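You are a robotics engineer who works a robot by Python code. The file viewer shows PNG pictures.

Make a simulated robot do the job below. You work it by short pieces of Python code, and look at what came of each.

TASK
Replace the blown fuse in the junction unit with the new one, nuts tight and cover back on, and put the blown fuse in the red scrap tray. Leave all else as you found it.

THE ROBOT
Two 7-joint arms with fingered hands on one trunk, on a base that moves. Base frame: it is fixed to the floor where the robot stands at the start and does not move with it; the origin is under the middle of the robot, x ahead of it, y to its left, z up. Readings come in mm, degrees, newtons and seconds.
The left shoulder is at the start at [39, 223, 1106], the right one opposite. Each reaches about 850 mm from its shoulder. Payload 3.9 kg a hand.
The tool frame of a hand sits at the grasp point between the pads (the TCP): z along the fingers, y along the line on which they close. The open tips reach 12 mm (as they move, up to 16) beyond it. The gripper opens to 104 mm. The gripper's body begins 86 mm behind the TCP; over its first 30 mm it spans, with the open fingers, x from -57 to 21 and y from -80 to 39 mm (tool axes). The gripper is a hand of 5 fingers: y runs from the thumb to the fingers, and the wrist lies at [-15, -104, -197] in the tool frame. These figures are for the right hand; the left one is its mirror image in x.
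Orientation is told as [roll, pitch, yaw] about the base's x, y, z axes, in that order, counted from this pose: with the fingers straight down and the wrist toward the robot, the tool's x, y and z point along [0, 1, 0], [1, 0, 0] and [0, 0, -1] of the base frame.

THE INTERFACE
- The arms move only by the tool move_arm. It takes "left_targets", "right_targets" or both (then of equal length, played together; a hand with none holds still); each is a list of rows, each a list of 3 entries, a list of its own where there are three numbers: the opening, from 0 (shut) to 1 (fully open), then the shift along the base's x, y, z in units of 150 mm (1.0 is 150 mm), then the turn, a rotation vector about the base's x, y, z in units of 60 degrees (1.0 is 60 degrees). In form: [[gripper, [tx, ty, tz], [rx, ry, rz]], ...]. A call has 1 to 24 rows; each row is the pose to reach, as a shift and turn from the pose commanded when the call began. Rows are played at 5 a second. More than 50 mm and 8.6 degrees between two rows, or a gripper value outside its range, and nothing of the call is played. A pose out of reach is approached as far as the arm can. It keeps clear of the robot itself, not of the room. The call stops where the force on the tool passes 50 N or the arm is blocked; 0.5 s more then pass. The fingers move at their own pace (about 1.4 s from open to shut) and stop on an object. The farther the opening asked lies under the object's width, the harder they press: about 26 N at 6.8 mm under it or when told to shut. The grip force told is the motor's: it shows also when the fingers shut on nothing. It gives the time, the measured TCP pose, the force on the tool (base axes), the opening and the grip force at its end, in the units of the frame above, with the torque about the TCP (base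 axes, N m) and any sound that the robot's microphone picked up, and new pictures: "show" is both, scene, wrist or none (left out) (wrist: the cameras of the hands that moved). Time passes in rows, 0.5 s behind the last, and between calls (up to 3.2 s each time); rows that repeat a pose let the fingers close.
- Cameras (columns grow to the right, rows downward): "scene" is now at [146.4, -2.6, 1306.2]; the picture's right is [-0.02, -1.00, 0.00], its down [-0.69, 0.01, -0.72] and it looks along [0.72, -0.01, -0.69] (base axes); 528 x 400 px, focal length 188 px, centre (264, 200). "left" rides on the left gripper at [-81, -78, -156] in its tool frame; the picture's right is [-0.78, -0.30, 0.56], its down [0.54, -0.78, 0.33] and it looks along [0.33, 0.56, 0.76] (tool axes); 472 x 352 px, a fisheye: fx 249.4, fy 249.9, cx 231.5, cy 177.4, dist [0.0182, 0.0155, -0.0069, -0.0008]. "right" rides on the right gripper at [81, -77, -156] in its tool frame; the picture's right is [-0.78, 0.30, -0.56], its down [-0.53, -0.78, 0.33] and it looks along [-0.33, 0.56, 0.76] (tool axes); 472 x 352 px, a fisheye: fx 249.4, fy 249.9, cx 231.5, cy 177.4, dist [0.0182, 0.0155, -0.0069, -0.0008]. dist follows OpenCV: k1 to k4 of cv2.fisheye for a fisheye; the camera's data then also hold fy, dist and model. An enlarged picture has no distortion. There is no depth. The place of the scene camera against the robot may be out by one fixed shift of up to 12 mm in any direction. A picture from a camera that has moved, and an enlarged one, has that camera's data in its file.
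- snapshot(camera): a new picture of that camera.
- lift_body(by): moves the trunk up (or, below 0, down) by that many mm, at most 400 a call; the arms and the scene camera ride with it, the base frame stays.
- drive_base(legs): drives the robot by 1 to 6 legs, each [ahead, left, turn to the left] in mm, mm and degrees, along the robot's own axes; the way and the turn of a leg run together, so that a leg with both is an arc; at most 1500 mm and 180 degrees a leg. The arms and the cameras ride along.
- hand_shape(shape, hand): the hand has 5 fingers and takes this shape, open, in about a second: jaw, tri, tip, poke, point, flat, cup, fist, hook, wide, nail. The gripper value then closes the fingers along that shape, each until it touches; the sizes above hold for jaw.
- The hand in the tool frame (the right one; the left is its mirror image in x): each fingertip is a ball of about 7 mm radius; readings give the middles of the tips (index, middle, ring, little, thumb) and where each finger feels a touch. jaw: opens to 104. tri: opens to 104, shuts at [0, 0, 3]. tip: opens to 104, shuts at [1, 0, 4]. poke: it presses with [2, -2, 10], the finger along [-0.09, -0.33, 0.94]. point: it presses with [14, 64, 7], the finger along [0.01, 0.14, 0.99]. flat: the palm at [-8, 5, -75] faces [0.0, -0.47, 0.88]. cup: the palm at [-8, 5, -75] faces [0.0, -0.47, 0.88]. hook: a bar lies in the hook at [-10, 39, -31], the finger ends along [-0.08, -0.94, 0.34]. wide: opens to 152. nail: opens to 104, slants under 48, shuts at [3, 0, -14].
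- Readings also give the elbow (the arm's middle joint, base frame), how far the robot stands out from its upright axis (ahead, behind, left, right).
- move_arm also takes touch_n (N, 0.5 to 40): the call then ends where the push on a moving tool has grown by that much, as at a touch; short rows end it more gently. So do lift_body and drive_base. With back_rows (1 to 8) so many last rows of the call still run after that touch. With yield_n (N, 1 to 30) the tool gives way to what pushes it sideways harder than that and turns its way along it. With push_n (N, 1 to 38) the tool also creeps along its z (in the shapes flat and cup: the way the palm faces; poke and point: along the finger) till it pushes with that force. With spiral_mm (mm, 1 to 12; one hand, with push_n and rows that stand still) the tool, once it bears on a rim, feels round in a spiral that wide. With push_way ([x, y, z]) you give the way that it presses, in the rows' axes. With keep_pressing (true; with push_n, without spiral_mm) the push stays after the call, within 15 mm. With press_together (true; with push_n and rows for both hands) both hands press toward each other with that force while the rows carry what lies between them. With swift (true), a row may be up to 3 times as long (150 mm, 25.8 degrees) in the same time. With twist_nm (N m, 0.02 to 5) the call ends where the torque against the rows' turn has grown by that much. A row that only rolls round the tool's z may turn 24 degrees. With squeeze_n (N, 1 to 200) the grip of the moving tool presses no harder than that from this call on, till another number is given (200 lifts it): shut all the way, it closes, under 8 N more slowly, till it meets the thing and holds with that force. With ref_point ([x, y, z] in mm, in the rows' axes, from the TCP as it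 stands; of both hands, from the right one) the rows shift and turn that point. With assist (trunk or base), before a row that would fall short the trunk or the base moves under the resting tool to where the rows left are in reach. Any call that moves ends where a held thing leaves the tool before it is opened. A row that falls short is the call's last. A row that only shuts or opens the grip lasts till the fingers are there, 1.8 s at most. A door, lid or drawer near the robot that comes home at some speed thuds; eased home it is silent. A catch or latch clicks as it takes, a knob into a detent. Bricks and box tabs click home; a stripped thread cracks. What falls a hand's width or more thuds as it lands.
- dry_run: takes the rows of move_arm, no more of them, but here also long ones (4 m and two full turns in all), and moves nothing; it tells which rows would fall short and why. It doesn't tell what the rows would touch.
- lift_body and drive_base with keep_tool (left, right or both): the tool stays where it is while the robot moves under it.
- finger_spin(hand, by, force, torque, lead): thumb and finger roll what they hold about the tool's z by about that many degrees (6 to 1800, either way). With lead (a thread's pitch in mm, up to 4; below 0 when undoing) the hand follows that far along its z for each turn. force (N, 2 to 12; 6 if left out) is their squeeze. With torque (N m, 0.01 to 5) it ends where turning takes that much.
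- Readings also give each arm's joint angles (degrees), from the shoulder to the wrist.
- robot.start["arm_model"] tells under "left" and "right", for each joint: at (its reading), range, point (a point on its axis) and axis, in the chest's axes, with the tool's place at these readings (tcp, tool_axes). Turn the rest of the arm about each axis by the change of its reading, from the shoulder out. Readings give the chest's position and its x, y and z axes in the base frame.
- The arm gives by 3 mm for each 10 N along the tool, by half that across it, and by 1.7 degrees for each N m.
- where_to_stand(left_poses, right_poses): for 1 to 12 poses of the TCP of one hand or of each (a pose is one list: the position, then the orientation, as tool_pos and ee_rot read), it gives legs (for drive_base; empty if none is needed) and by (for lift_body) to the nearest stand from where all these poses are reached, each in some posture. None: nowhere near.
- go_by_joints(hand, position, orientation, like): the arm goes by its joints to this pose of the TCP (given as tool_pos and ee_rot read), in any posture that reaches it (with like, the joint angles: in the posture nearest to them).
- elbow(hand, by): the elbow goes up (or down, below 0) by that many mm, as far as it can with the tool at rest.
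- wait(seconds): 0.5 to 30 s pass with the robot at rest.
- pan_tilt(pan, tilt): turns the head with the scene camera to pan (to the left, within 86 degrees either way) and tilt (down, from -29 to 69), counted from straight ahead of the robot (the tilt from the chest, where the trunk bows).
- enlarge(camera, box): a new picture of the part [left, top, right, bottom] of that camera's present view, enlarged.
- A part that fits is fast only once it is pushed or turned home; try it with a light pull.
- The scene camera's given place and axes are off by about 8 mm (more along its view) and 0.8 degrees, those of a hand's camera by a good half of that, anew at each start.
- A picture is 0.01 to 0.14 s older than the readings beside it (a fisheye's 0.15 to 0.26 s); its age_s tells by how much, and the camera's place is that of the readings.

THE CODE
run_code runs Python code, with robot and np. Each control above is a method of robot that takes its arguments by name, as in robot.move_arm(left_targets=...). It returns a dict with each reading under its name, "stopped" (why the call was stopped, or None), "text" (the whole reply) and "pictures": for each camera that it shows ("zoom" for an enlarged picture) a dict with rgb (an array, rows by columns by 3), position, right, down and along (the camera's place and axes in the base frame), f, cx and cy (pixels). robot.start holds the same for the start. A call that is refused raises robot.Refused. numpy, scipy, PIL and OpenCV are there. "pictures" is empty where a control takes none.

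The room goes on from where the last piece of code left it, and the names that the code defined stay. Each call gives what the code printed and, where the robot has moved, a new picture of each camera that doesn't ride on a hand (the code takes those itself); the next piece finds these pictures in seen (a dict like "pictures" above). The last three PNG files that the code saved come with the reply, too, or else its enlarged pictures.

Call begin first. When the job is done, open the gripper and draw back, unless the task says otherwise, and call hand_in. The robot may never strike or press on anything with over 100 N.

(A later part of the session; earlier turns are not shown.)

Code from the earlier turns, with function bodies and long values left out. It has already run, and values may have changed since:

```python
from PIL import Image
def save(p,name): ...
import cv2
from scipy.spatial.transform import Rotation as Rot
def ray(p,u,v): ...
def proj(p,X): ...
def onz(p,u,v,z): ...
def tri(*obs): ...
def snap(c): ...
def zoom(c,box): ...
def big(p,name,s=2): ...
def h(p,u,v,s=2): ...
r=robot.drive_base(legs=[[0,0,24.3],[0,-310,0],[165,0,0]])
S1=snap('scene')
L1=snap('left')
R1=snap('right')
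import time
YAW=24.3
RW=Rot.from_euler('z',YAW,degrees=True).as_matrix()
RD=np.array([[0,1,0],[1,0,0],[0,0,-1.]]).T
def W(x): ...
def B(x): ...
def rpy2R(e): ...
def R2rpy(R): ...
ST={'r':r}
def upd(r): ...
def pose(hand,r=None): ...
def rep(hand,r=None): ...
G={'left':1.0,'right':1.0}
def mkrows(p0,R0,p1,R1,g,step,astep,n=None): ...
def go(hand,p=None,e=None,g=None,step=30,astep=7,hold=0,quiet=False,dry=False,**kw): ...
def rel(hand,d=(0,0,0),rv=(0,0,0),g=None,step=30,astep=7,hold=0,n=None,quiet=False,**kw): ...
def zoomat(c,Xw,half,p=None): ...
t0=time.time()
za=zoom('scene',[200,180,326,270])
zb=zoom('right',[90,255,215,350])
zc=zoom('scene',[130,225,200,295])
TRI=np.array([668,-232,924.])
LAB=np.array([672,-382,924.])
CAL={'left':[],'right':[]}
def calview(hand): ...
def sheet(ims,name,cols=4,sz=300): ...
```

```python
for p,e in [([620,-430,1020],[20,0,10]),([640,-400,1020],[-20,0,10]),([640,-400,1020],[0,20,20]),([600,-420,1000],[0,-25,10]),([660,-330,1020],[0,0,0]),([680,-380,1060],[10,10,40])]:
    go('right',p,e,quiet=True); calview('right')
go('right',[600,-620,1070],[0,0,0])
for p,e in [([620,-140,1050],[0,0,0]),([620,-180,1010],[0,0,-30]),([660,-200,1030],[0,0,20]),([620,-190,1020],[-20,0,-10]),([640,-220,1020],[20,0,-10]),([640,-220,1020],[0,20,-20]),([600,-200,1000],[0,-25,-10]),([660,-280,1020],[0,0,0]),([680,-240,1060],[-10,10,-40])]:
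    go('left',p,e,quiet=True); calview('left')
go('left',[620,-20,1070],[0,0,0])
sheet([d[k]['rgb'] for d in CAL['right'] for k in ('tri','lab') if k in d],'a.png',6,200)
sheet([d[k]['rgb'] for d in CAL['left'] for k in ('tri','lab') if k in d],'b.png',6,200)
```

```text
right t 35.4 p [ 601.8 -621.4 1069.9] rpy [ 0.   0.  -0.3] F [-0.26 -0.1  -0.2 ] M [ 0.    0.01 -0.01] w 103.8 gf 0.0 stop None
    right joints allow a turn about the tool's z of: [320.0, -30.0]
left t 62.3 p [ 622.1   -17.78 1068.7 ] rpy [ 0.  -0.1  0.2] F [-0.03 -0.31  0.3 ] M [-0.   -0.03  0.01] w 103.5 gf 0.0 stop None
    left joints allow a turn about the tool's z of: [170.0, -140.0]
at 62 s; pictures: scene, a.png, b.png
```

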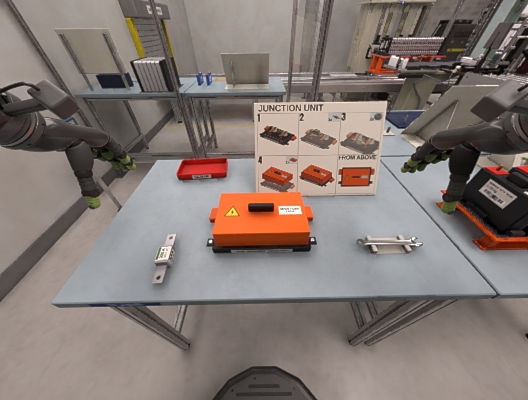

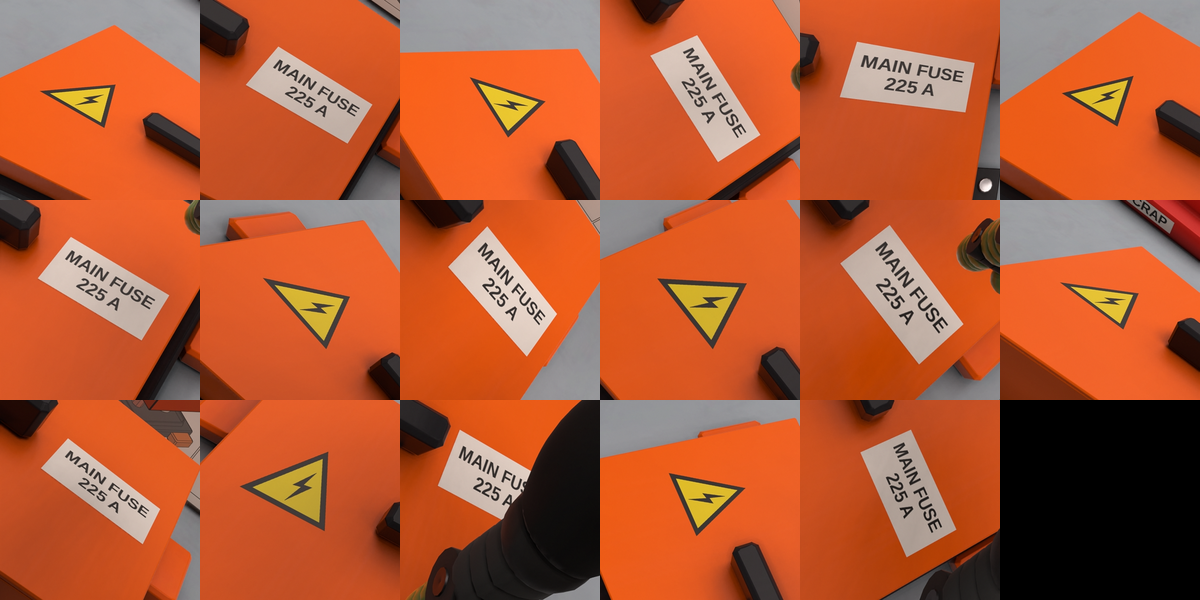

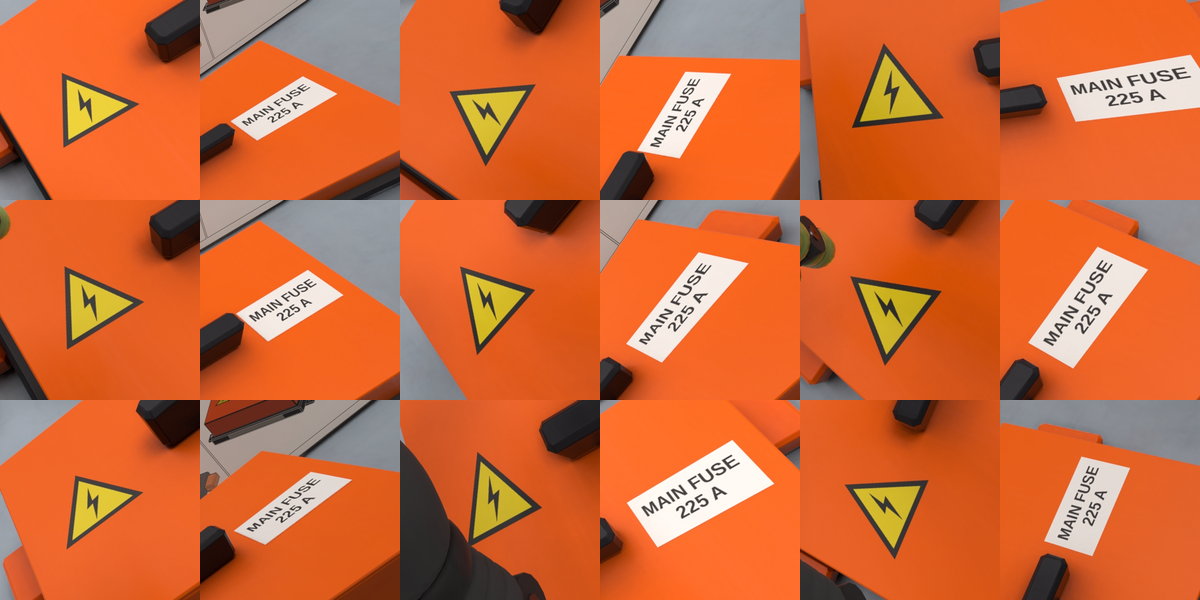

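```python
from scipy.optimize import least_squares
def polyfit_mask(m,n):
    m=m.astype(np.uint8)
    cs,_=cv2.findContours(m,cv2.RETR_EXTERNAL,cv2.CHAIN_APPROX_NONE)
    if not cs: return None
    c=max(cs,key=cv2.contourArea); hull=cv2.convexHull(c)
    for eps in np.linspace(2,25,24):
        ap=cv2.approxPolyDP(hull,eps,True)[:,0].astype(float)
        if len(ap)==n: break
    else: return None
    P=c[:,0].astype(float); lines=[]; cen=ap.mean(0)
    for i in range(n):
        a,b=ap[i],ap[(i+1)%n]; d=(b-a)/np.linalg.norm(b-a); nn=np.array([-d[1],d[0]])
        t=(P-a)@d; L=np.linalg.norm(b-a); s=(abs((P-a)@nn)<4)&(t>.12*L)&(t<.88*L)
        if s.sum()<10: return None
        q=P[s]; mu=q.mean(0); nn=np.linalg.svd(q-mu)[2][1]
        if nn@(mu-cen)<0: nn=-nn
        if np.std((q-mu)@nn)>0.6: return None
        lines.append((nn,nn@mu+0.45))
    return np.array([np.linalg.solve(np.array([lines[i-1][0],lines[i][0]]),[lines[i-1][1],lines[i][1]]) for i in range(n)])
def corners(p,kind):
    a=p['rgb'].astype(float)
    if kind=='tri':
        m=(a[...,1]>0.7*a[...,0])&(a[...,1]-a[...,2]>70); c=polyfit_mask(m,3)
    else:
        m=(a[...,2]>105)&(a[...,0]>170)&(a[...,0]>a[...,2]+2)
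        n,lab=cv2.connectedComponents(m.astype(np.uint8)); u,v=proj(p,B([671,-390,924]))[0].astype(int)
        w=lab[max(v-25,0):v+25,max(u-25,0):u+25]; k=np.bincount(w[w>0]).argmax(); c=polyfit_mask(lab==k,4)
    if c is None: return None
    Xw=np.array([W(onz(p,u,v,924)) for u,v in c]); d=Xw-Xw.mean(0)
    o=np.argsort((np.degrees(np.arctan2(d[:,1],d[:,0]))+(60 if kind=='tri' else 0))%360)
    return c[o]
def frameof(p): return np.array([p['right'],p['down'],p['along']],float).T
CORR={'left':np.zeros(6),'right':np.zeros(6),'scene':np.zeros(6)}
def corr(p,c,x=None):
    x=CORR[c] if x is None else x
    F=frameof(p); U,_,Vt=np.linalg.svd(F); F=U@Vt
    q=dict(p); q['position']=np.array(p['position'])+F@x[:3]
    F2=F@Rot.from_rotvec(x[3:6],degrees=True).as_matrix()
    q['right'],q['down'],q['along']=F2.T
    return q
OBS=[]
for hand in CAL:
    for i,d in enumerate(CAL[hand]):
        for k,off in (('tri',0),('lab',3)):
            if k in d:
                if (hand,i,k) in (('right',7,'lab'),('left',2,'lab')): continue
                c=corners(d[k],k)
                if c is None: print('none',hand,i,k); continue
                OBS.append((hand,i,d[k],off,c))
                assert np.allclose(d[k]['along'],d['full']['along'],atol=2e-3)
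X0=np.zeros((7,3))
for hand,i,p,off,c in OBS:
    X0[off:off+len(c)]=[onz(p,u,v,924) for u,v in c]
def res(x,obs):
    X=x[12:].reshape(-1,3); out=[]
    for hand,i,p,off,c in obs:
        q=corr(p,hand,x[:6] if hand=='left' else x[6:12])
        dist=np.linalg.norm(X[off]-q['position'])
        out.append(((proj(q,X[off:off+len(c)])-c)*dist/p['f']).ravel())
    return np.concatenate(out+[x[:3]*.05,x[6:9]*.05])
x0=np.r_[np.zeros(12),X0.ravel()]
s=least_squares(res,x0,args=(OBS,),loss='soft_l1',f_scale=.5)
print(s.x[:6],s.x[6:12]); print(W(s.x[12:].reshape(-1,3))); print('rms',np.sqrt(np.mean(s.fun**2)))
k=0
for hand,i,p,off,c in OBS:
    e=s.fun[k:k+2*len(c)].reshape(-1,2); k+=2*len(c); print(hand,i,off,e.mean(0),e.std(0))
```

```text
[-2.71 -1.53  1.57  0.92  0.08 -0.07] [ 6.17 -1.98 -4.57 -0.47  0.32 -0.12]
[[ 694.87 -229.51  924.84]
 [ 662.54 -211.9   924.98]
 [ 662.72 -247.02  924.96]
 [ 695.18 -355.57  925.1 ]
 [ 664.87 -355.71  924.94]
 [ 665.04 -416.32  925.01]
 [ 695.43 -416.2   925.12]]
rms 0.6315230812591098
left 0 0 [ 0.28 -0.48] [0.15 0.12]
left 0 3 [-0.11 -0.32] [0.26 0.2 ]
left 1 0 [ 0.63 -0.59] [0.01 0.05]
left 1 3 [ 0.74 -0.95] [0.04 0.12]
left 2 0 [-0.11  0.66] [0.08 0.03]
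left 3 0 [0.22 0.08] [0.02 0.03]
left 3 3 [0.58 0.  ] [0.08 0.08]
left 4 0 [0.36 0.86] [0.04 0.02]
left 4 3 [-0.17  0.39] [0.1  0.17]
left 5 0 [-0.04 -0.68] [0.03 0.06]
left 5 3 [ 0.18 -1.18] [0.09 0.07]
left 6 0 [-1.23  0.47] [0.23 0.13]
left 6 3 [-2.14  0.72] [0.28 0.07]
left 7 0 [0.08 0.02] [0.07 0.04]
left 7 3 [-0.22 -0.33] [0.12 0.14]
left 8 0 [-0.13  0.45] [0.02 0.03]
left 8 3 [-0.29  0.66] [0.02 0.03]
right 0 0 [ 0.12 -0.06] [0.22 0.11]
right 0 3 [-0.28 -0.71] [0.05 0.1 ]
right 1 0 [-1.14  0.1 ] [0.1  0.12]
right 1 3 [-0.76  1.37] [0.14 0.32]
right 2 3 [0.39 0.28] [0.11 0.14]
right 3 0 [-0.23  0.01] [0.07 0.05]
right 3 3 [-0.58  0.45] [0.09 0.18]
right 4 0 [-0.01 -0.11] [0.17 0.15]
right 4 3 [ 0.04 -0.42] [0.05 0.07]
right 5 0 [-0.26 -1.03] [0.22 0.21]
right 5 3 [ 0.15 -0.21] [0.1  0.18]
right 6 0 [0.73 1.09] [0.08 0.13]
right 6 3 [0.21 0.37] [0.02 0.16]
right 7 0 [ 0.99 -1.22] [0.03 0.09]
right 8 0 [ 0.32 -0.34] [0.09 0.1 ]
right 8 3 [0.06 0.32] [0.17 0.26]
at 62 s; pictures: none, as the robot has not moved
```

```python
CORR['left']=s.x[:6].copy();CORR['right']=s.x[6:12].copy(); XM=s.x[12:].reshape(-1,3).copy()
zt=zoomat('scene',[672,-230,925],22); zl=zoomat('scene',[680,-386,925],22)
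ct=corners(zt,'tri');cl=corners(zl,'lab')
def rs(x):
    return np.r_[((proj(corr(zt,'scene',x),XM[:3])-ct)*520/zt['f']).ravel(),((proj(corr(zl,'scene',x),XM[3:])-cl)*520/zl['f']).ravel(),x[:3]/8*.3,x[3:]/.8*.3]
ss=least_squares(rs,np.zeros(6)); print(ss.x,ss.fun); CORR['scene']=ss.x
from PIL import ImageDraw
def ortho(p,cx,cy,z,hx,hy,ppm=4,grid=10):
    # picture: up=+x(W), right=-y(W)
    Hh=int(2*hx*ppm);Ww=int(2*hy*ppm)
    jj,ii=np.meshgrid(np.arange(Ww),np.arange(Hh))
    X=np.stack([cx+hx-(ii+.5)/ppm,cy+hy-(jj+.5)/ppm,np.full(ii.shape,z,float)],-1).reshape(-1,3)
    uv=proj(p,B(X)).reshape(Hh,Ww,2).astype(np.float32)
    a=cv2.remap(p['rgb'],uv[...,0],uv[...,1],cv2.INTER_CUBIC)
    if not grid: return a
    im=Image.fromarray(a); d=ImageDraw.Draw(im,'RGBA')
    for x in np.arange(np.ceil((cx-hx)/grid)*grid,cx+hx,grid):
        i=(cx+hx-x)*ppm; d.line([(0,i),(Ww,i)],fill=(0,255,255,70)); d.text((2,i-11),'%g'%x,fill=(255,255,0,255))
    for k,y in enumerate(np.arange(np.ceil((cy-hy)/grid)*grid,cy+hy,grid)):
        j=(cy+hy-y)*ppm; d.line([(j,0),(j,Hh)],fill=(0,255,255,70)); d.text((j+2,2+11*(k%2)),'%g'%y,fill=(255,255,0,255))
    return np.array(im)
def sv(a,name): Image.fromarray(a).save(name)
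sv(ortho(corr(za,'scene'),675,-308,925,100,150),'a.png')
sv(ortho(corr(CAL['right'][4]['full'],'right'),675,-308,925,100,150),'b.png')
sv(ortho(corr(CAL['left'][5]['full'],'left'),675,-308,925,100,150),'c.png')
```

```text
[-1.09 -3.03 17.01  0.4  -0.12  0.05] [ 0.02  0.06  0.05 -0.09  0.07  0.03 -0.16 -0.08 -0.06  0.04  0.1   0.05 -0.02 -0.02 -0.04 -0.11  0.64  0.15 -0.05  0.02]
at 62 s; pictures: a.png, b.png, c.png
```

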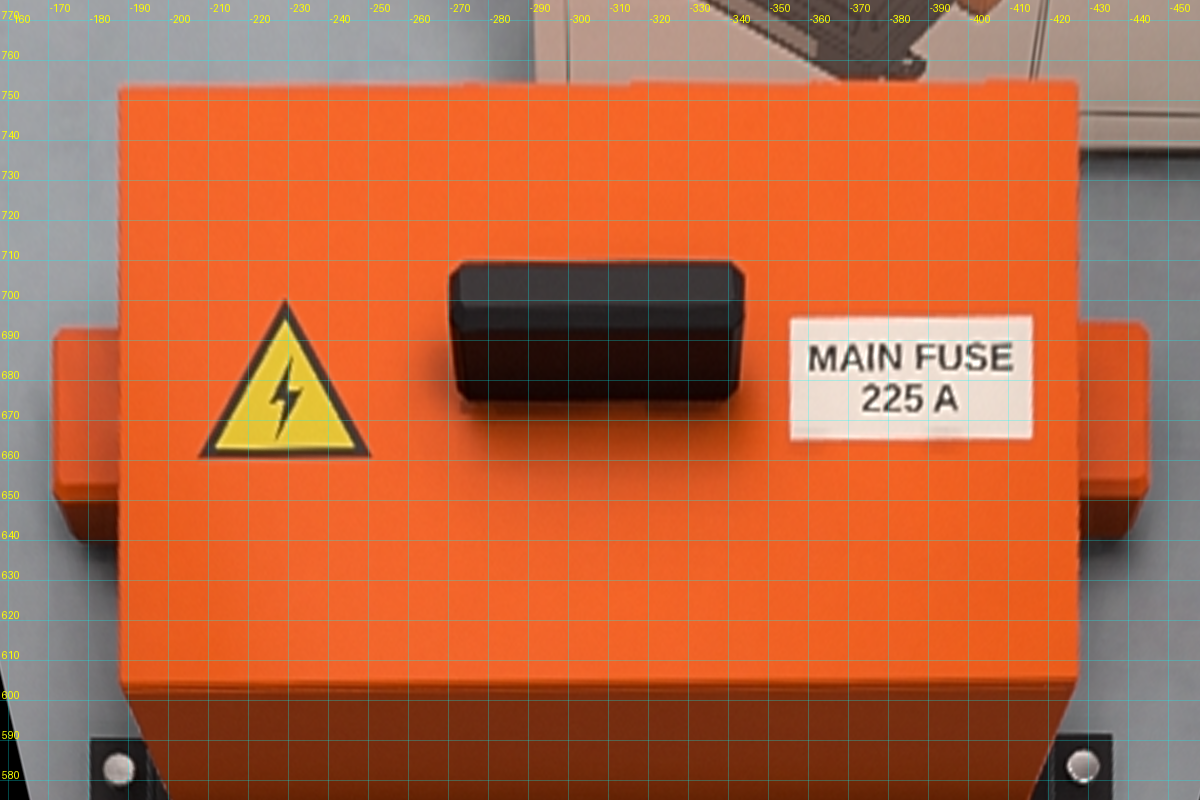

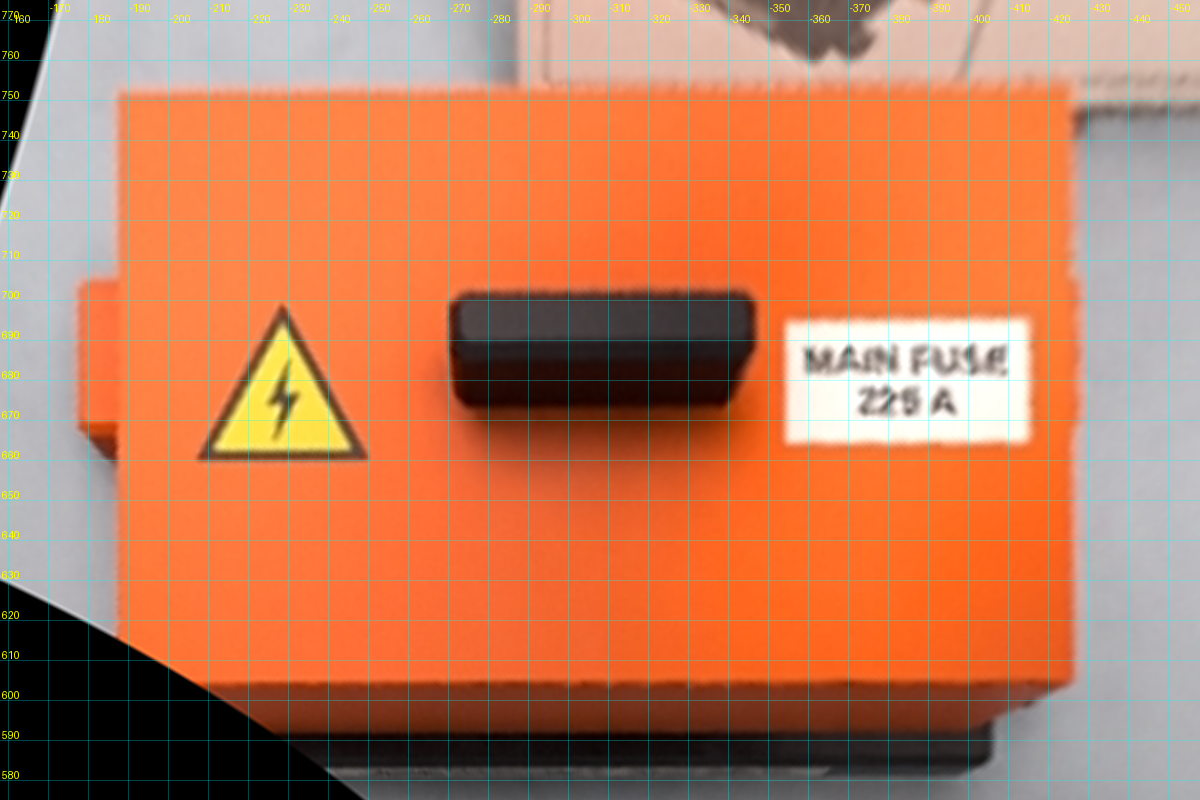

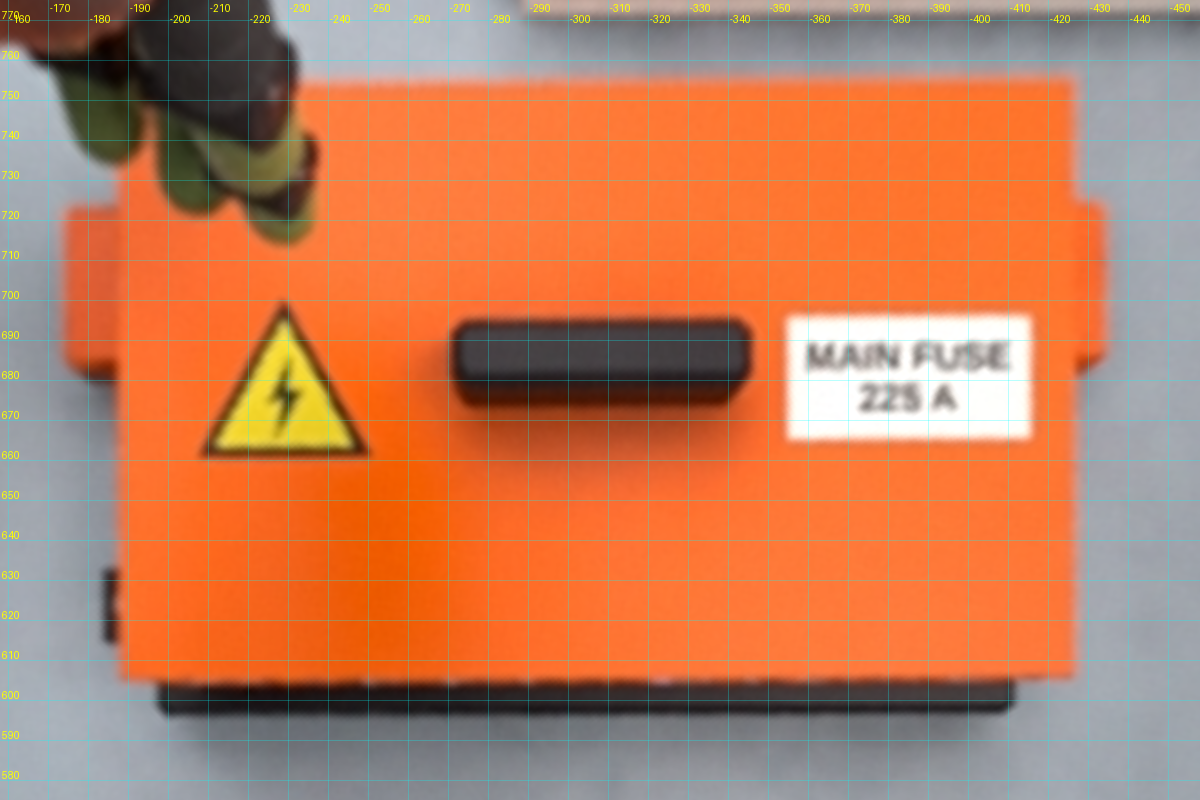

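```python
go('left',[680,-307.5,1000],[0,0,0.2],g=0.42,hold=2)
print(ST['r']['left_fingertips'])
go('left',[680,-307.5,965],[0,0,0.2],hold=1)
print(ST['r']['left_fingertips'])
def csnap(c): return corr(snap(c),c)
def cz(c,X,half): return corr(zoomat(c,X,half,csnap(c)),c)
big(cz('left',[680,-307.5,945],80),'a.png'); big(cz('scene',[680,-307.5,945],50),'b.png')
```

```text
left t 66.0 p [ 679.12 -308.72 1001.8 ] rpy [0.1 0.  0.1] F [-0.68  0.2  -0.5 ] M [0.   0.   0.02] w 42.3 gf 0.1 stop None
    left joints allow a turn about the tool's z of: [150.0, -110.0]
[[-6.7, 28.4, 3.9], [11.5, 28.8, 4.1], [27.7, 30.0, 0.3], [42.3, 32.2, -12.1], [-0.8, -28.9, 3.3]]
left t 66.8 p [ 681.32 -307.52  963.7 ] rpy [0.1 0.  0.1] F [ 0.3   0.41 -0.5 ] M [-0.    0.01 -0.02] w 42.3 gf 0.1 stop None
    left joints allow a turn about the tool's z of: [160.0, -120.0]
[[-6.7, 28.4, 3.9], [11.5, 28.8, 4.1], [27.7, 30.0, 0.3], [42.3, 32.2, -12.1], [-0.8, -28.9, 3.3]]
at 67 s; pictures: scene, a.png, b.png
```

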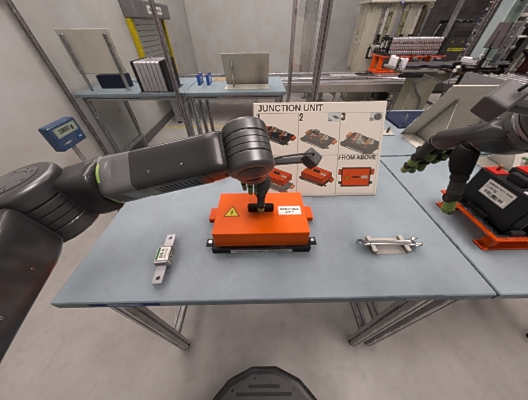

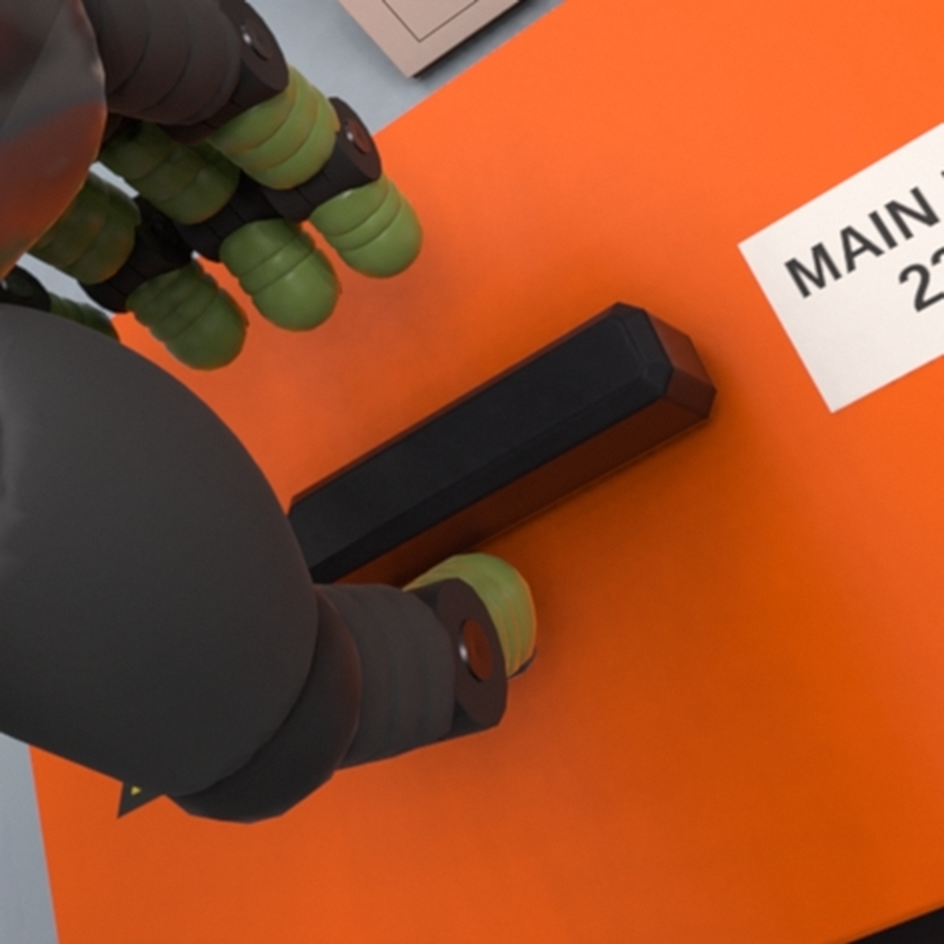

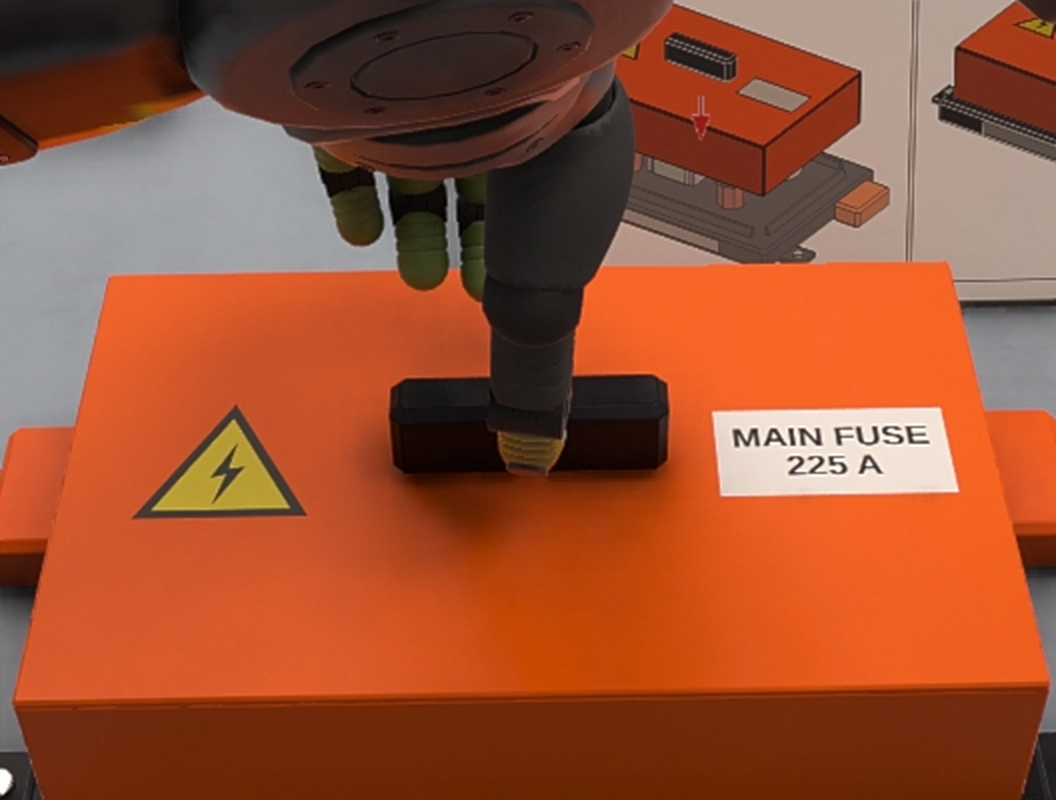

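```python
go('left',[680.5,-307.5,940],[0,0,0.2],step=8,touch_n=5)
rel('left',g=0.0,hold=2)
print(ST['r']['left_fingertips'])
COVER_GRIP=pose('left')
rel('left',[0,0,12],step=2,hold=2,touch_n=25)
big(cz('scene',[680,-307.5,900],70),'b.png')
```

```text
left t 68.3 p [ 679.27 -307.91  940.5 ] rpy [0.1 0.  0.1] F [ 0.88 -0.73  0.8 ] M [ 0.   -0.02 -0.02] w 42.3 gf 0.0 stop None
    left joints allow a turn about the tool's z of: [170.0, -130.0]
left t 70.5 p [ 679.   -307.79  940.2 ] rpy [ 0.2  0.  -0.1] F [-0.52 -0.42 -1.2 ] M [-0.   -0.01 -0.1 ] w 8.4 gf 25.7 stop None
    left_touch: [[-6.1, 7.6, 4.5], [10.7, 6.9, 4.0], [27.0, 7.8, -0.8], -, [0.3, -8.2, 3.0]]
    left joints allow a turn about the tool's z of: [170.0, -130.0]
[[-6.2, 12.2, 3.5], [11.1, 12.2, 4.4], [26.8, 11.8, 0.2], [43.8, 8.8, -12.3], [-0.1, -12.9, 3.1]]
left t 72.2 p [ 679.22 -306.57  952.8 ] rpy [0.1 0.  0.1] F [ 0.31 -0.03 -2.5 ] M [-0.01 -0.    0.02] w 7.8 gf 26.1 stop None
    left_touch: [[-9.5, 8.2, 3.9], [10.9, 7.1, 4.0], [27.0, 6.1, -0.3], -, [-1.4, -9.2, 3.4]]
    left joints allow a turn about the tool's z of: [160.0, -130.0]
    heard: pop
at 72 s; pictures: scene, b.png
```

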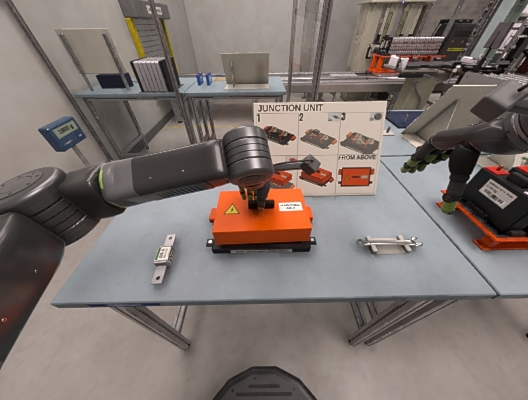

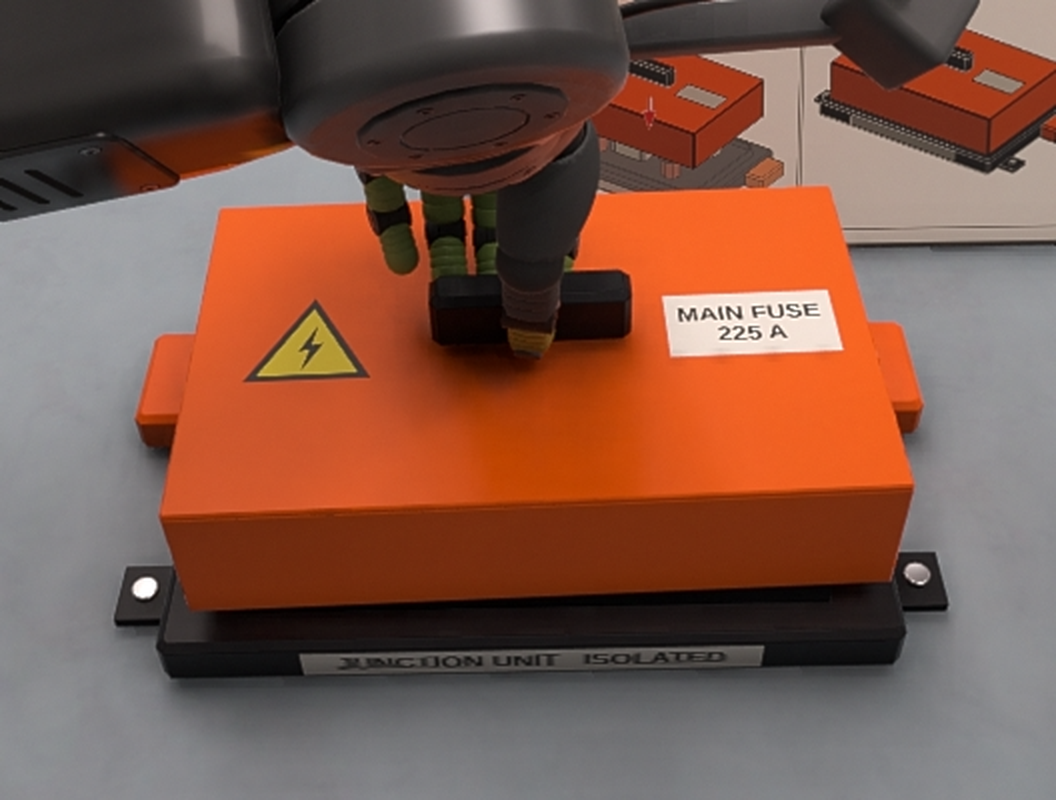

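```python
rel('left',[0,0,80],step=8,touch_n=8)
go('left',[775,10,1030],[0,0,0],step=25)
print(ST['r']['left_fingertips'])
big(cz('scene',[680,-307.5,880],65),'a.png'); big(cz('scene',[775,10,930],90),'b.png')
```

```text
left t 76.0 p [ 680.3  -306.84 1033.2 ] rpy [0.1 0.1 0.1] F [-0.14  0.17 -2.9 ] M [-0.   -0.03  0.  ] w 8.2 gf 26.3 stop None
    left_touch: [[-1.1, 9.0, 3.7], [10.1, 7.0, 2.6], [26.1, 4.1, -1.0], -, [1.3, -8.8, 2.7]]
    left joints allow a turn about the tool's z of: [150.0, -100.0]
left t 80.0 p [ 774.11    8.82 1027.8 ] rpy [0.1 0.  0.1] F [ 0.46  0.78 -1.5 ] M [ 0.02  0.01 -0.01] w 8.1 gf 25.8 stop None
    left_touch: [[-10.3, 4.5, 2.5], [11.4, 6.3, 2.8], [26.7, 5.6, 1.3], -, [-0.4, -10.7, 3.8]]
    left joints allow a turn about the tool's z of: [90.0, -120.0]
[[-10.8, 9.1, 2.7], [9.8, 10.3, 2.9], [27.3, 11.6, 1.6], [43.8, 8.8, -12.3], [0.8, -14.8, 2.5]]
at 80 s; pictures: scene, a.png, b.png
```

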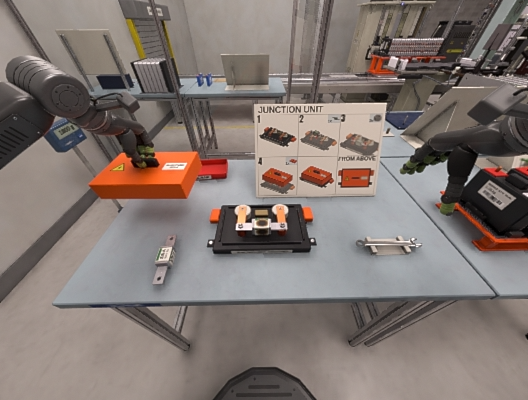

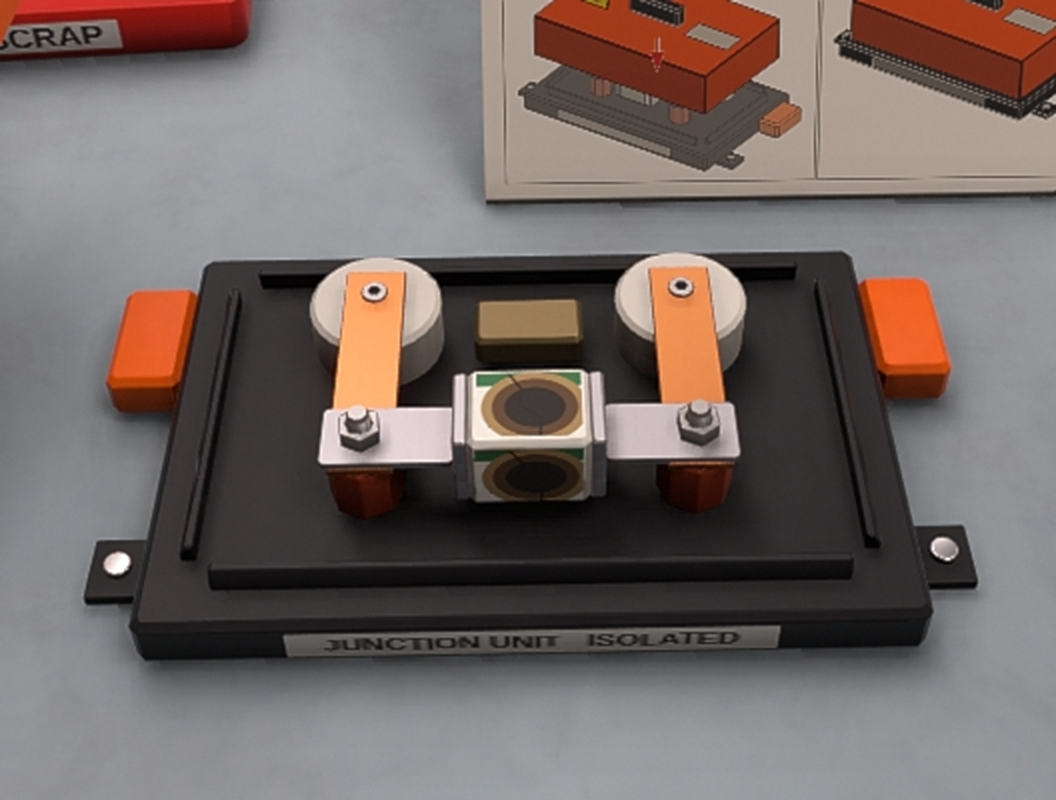

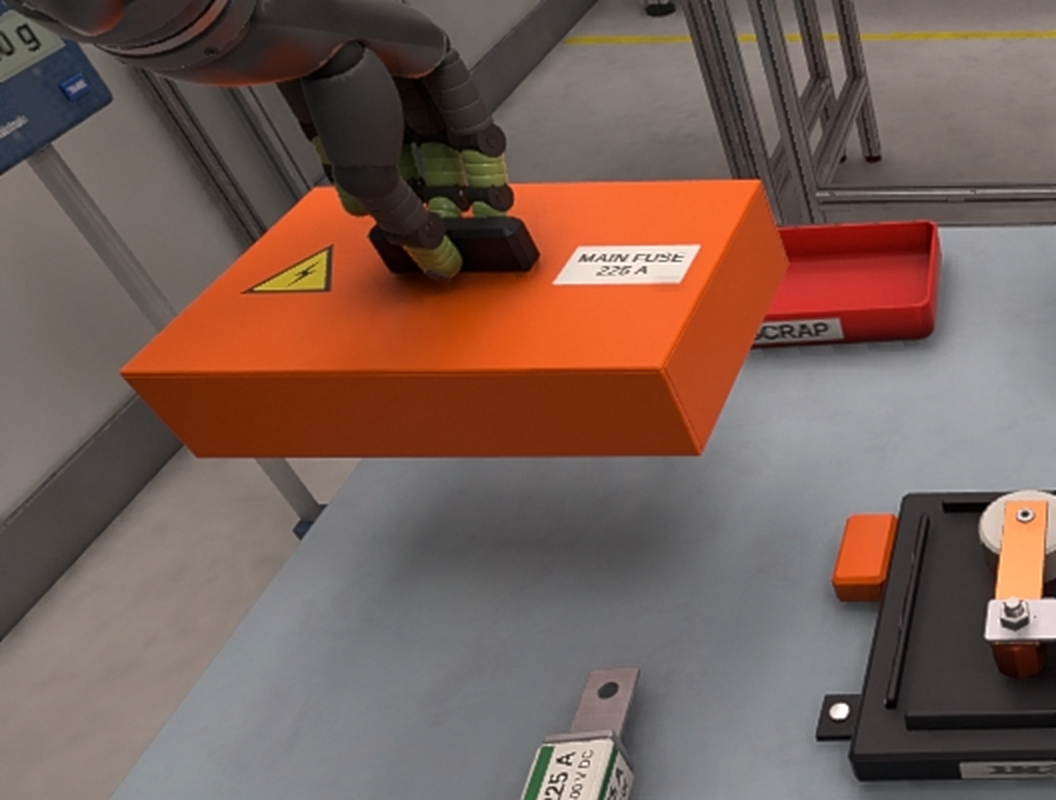

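```python
go('left',[775,0,945],[0,0,0],step=15)
r=rel('left',[0,0,-45],step=2.5,touch_n=4)
big(cz('scene',[775,0,880],90),'b.png')
```

```text
left t 81.7 p [773.29  -2.   945.6 ] rpy [-0.4  0.2  0. ] F [-0.83 -0.39 -2.9 ] M [-0.    0.02 -0.01] w 8.4 gf 26.0 stop None
    left_touch: [[-3.0, 9.1, 3.7], [10.9, 4.6, 4.0], [25.1, -0.1, -0.6], -, [0.3, -8.6, 3.5]]
    left joints allow a turn about the tool's z of: [100.0, -130.0]
left t 85.0 p [775.56  -1.59 919.3 ] rpy [-0.3  0.3 -0. ] F [ 0.65 -0.51 -1.7 ] M [-0.01  0.   -0.01] w 6.9 gf 25.5 stop stopped in row 14 (left hand): the force on the tool changed by as much as was asked; the commanded pose now lies on the row's line, as far along as the tool got
    left_touch: [[-8.6, 7.4, 3.4], [11.1, 5.3, 3.5], [27.3, 2.4, 0.0], -, [0.7, -10.1, 2.2]]
    left joints allow a turn about the tool's z of: [100.0, -130.0]
    stopped in row 14 (left hand): the force on the tool changed by as much as was asked; the commanded pose now lies on the row's line, as far along as the tool got
at 85 s; pictures: scene, b.png
```

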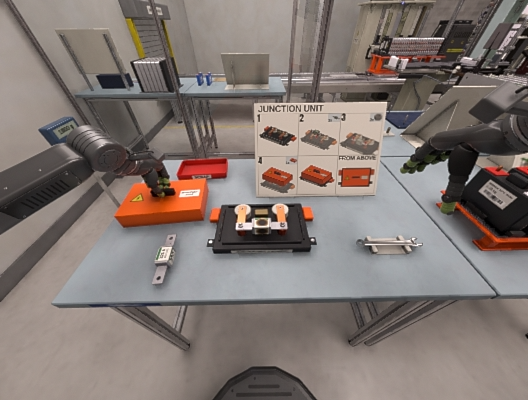

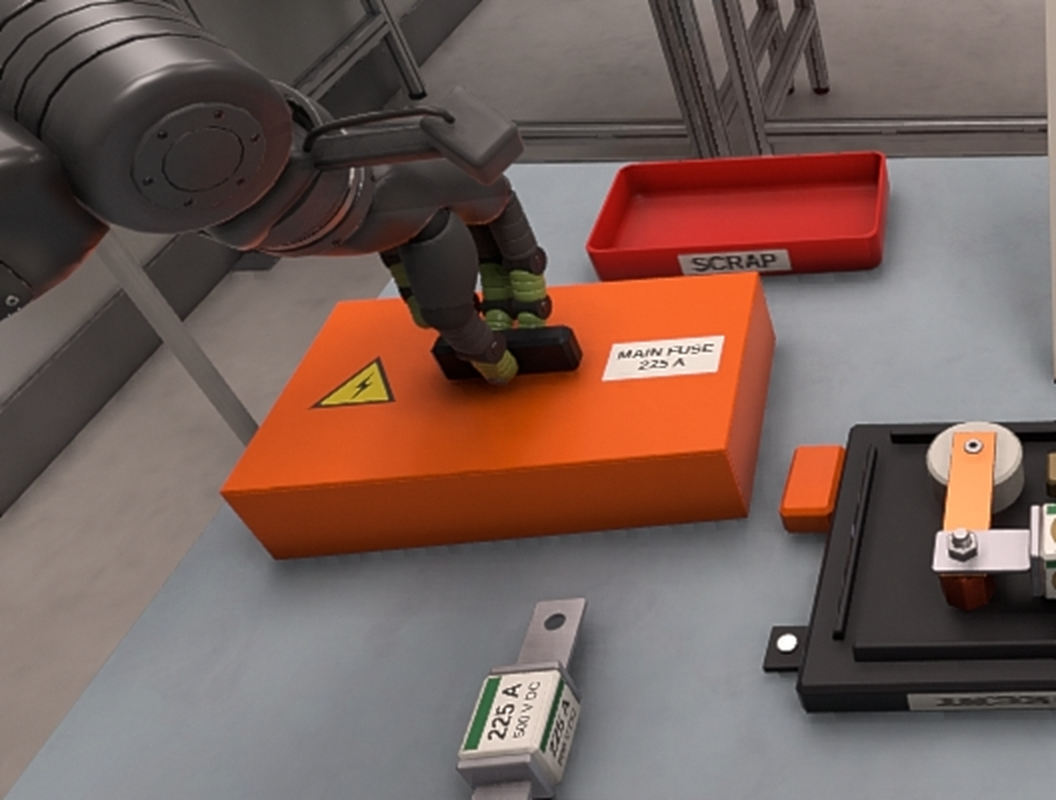

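```python
rel('left',[0,0,-2],step=1,hold=3)
rel('left',g=0.42,hold=1)
rel('left',[0,0,90],step=15)
big(cz('scene',[775,0,880],90),'b.png')
```

```text
left t 86.0 p [775.51  -1.46 919.  ] rpy [-0.3  0.2 -0. ] F [-0.45 -0.02  3.3 ] M [-0.04  0.03  0.01] w 7.0 gf 25.9 stop None
    left_touch: [[-8.3, 6.4, 3.1], [10.3, 5.4, 3.4], [27.0, 3.7, -1.2], -, [1.4, -9.8, 2.6]]
    left joints allow a turn about the tool's z of: [100.0, -130.0]
left t 88.7 p [775.47  -1.78 919.  ] rpy [-0.3  0.2 -0. ] F [0.69 0.56 0.  ] M [-0.02 -0.02 -0.01] w 43.8 gf 0.1 stop None
    left joints allow a turn about the tool's z of: [100.0, -130.0]
left t 91.0 p [ 774.86    0.04 1009.3 ] rpy [-0.3  0.2 -0. ] F [-0.01 -0.76 -0.3 ] M [-0.03  0.    0.  ] w 43.8 gf 0.0 stop None
    left joints allow a turn about the tool's z of: [90.0, -120.0]
at 91 s; pictures: scene, b.png
```

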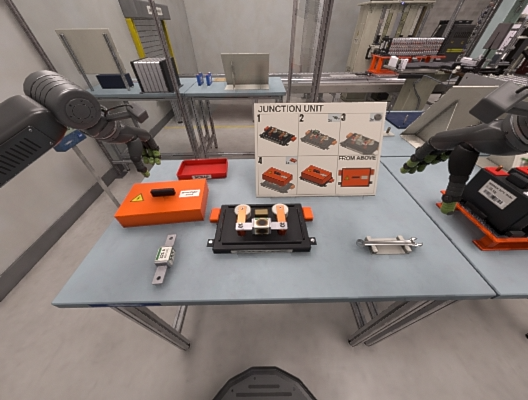

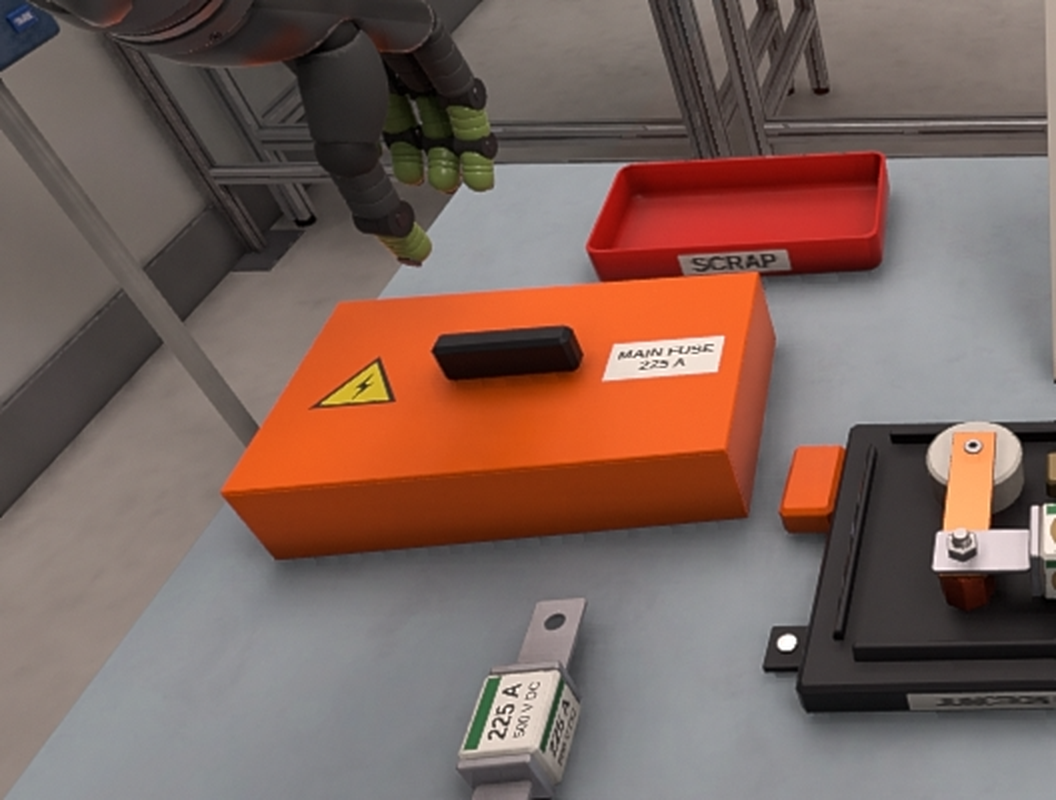

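```python
NL=np.array([655,-252,902.]);NR=np.array([655,-363,902.])
V=[]
def nutviews(hand):
    upd(robot.wait(seconds=0.5))
    V.append({'hand':hand,'L':cz(hand,NL,40),'R':cz(hand,NR,40)})
go('left',[700,-100,1020],[0,0,0],quiet=True)
for p,e in [([660,-170,1000],[0,0,0]),([640,-200,1000],[0,20,-20]),([600,-200,990],[0,-20,-20])]:
    go('left',p,e,quiet=True); nutviews('left')
go('left',[620,-20,1050],[0,0,0],quiet=True)
for p,e in [([660,-445,1000],[0,0,0]),([640,-415,1000],[0,20,20]),([600,-415,990],[0,-20,20])]:
    go('right',p,e,quiet=True); nutviews('right')
go('right',[600,-560,1030],[0,0,0],quiet=True)
sheet([v['L']['rgb'] for v in V],'a.png',3,472);sheet([v['R']['rgb'] for v in V],'b.png',3,472)
```

```text
at 111 s; pictures: scene, a.png, b.png
```

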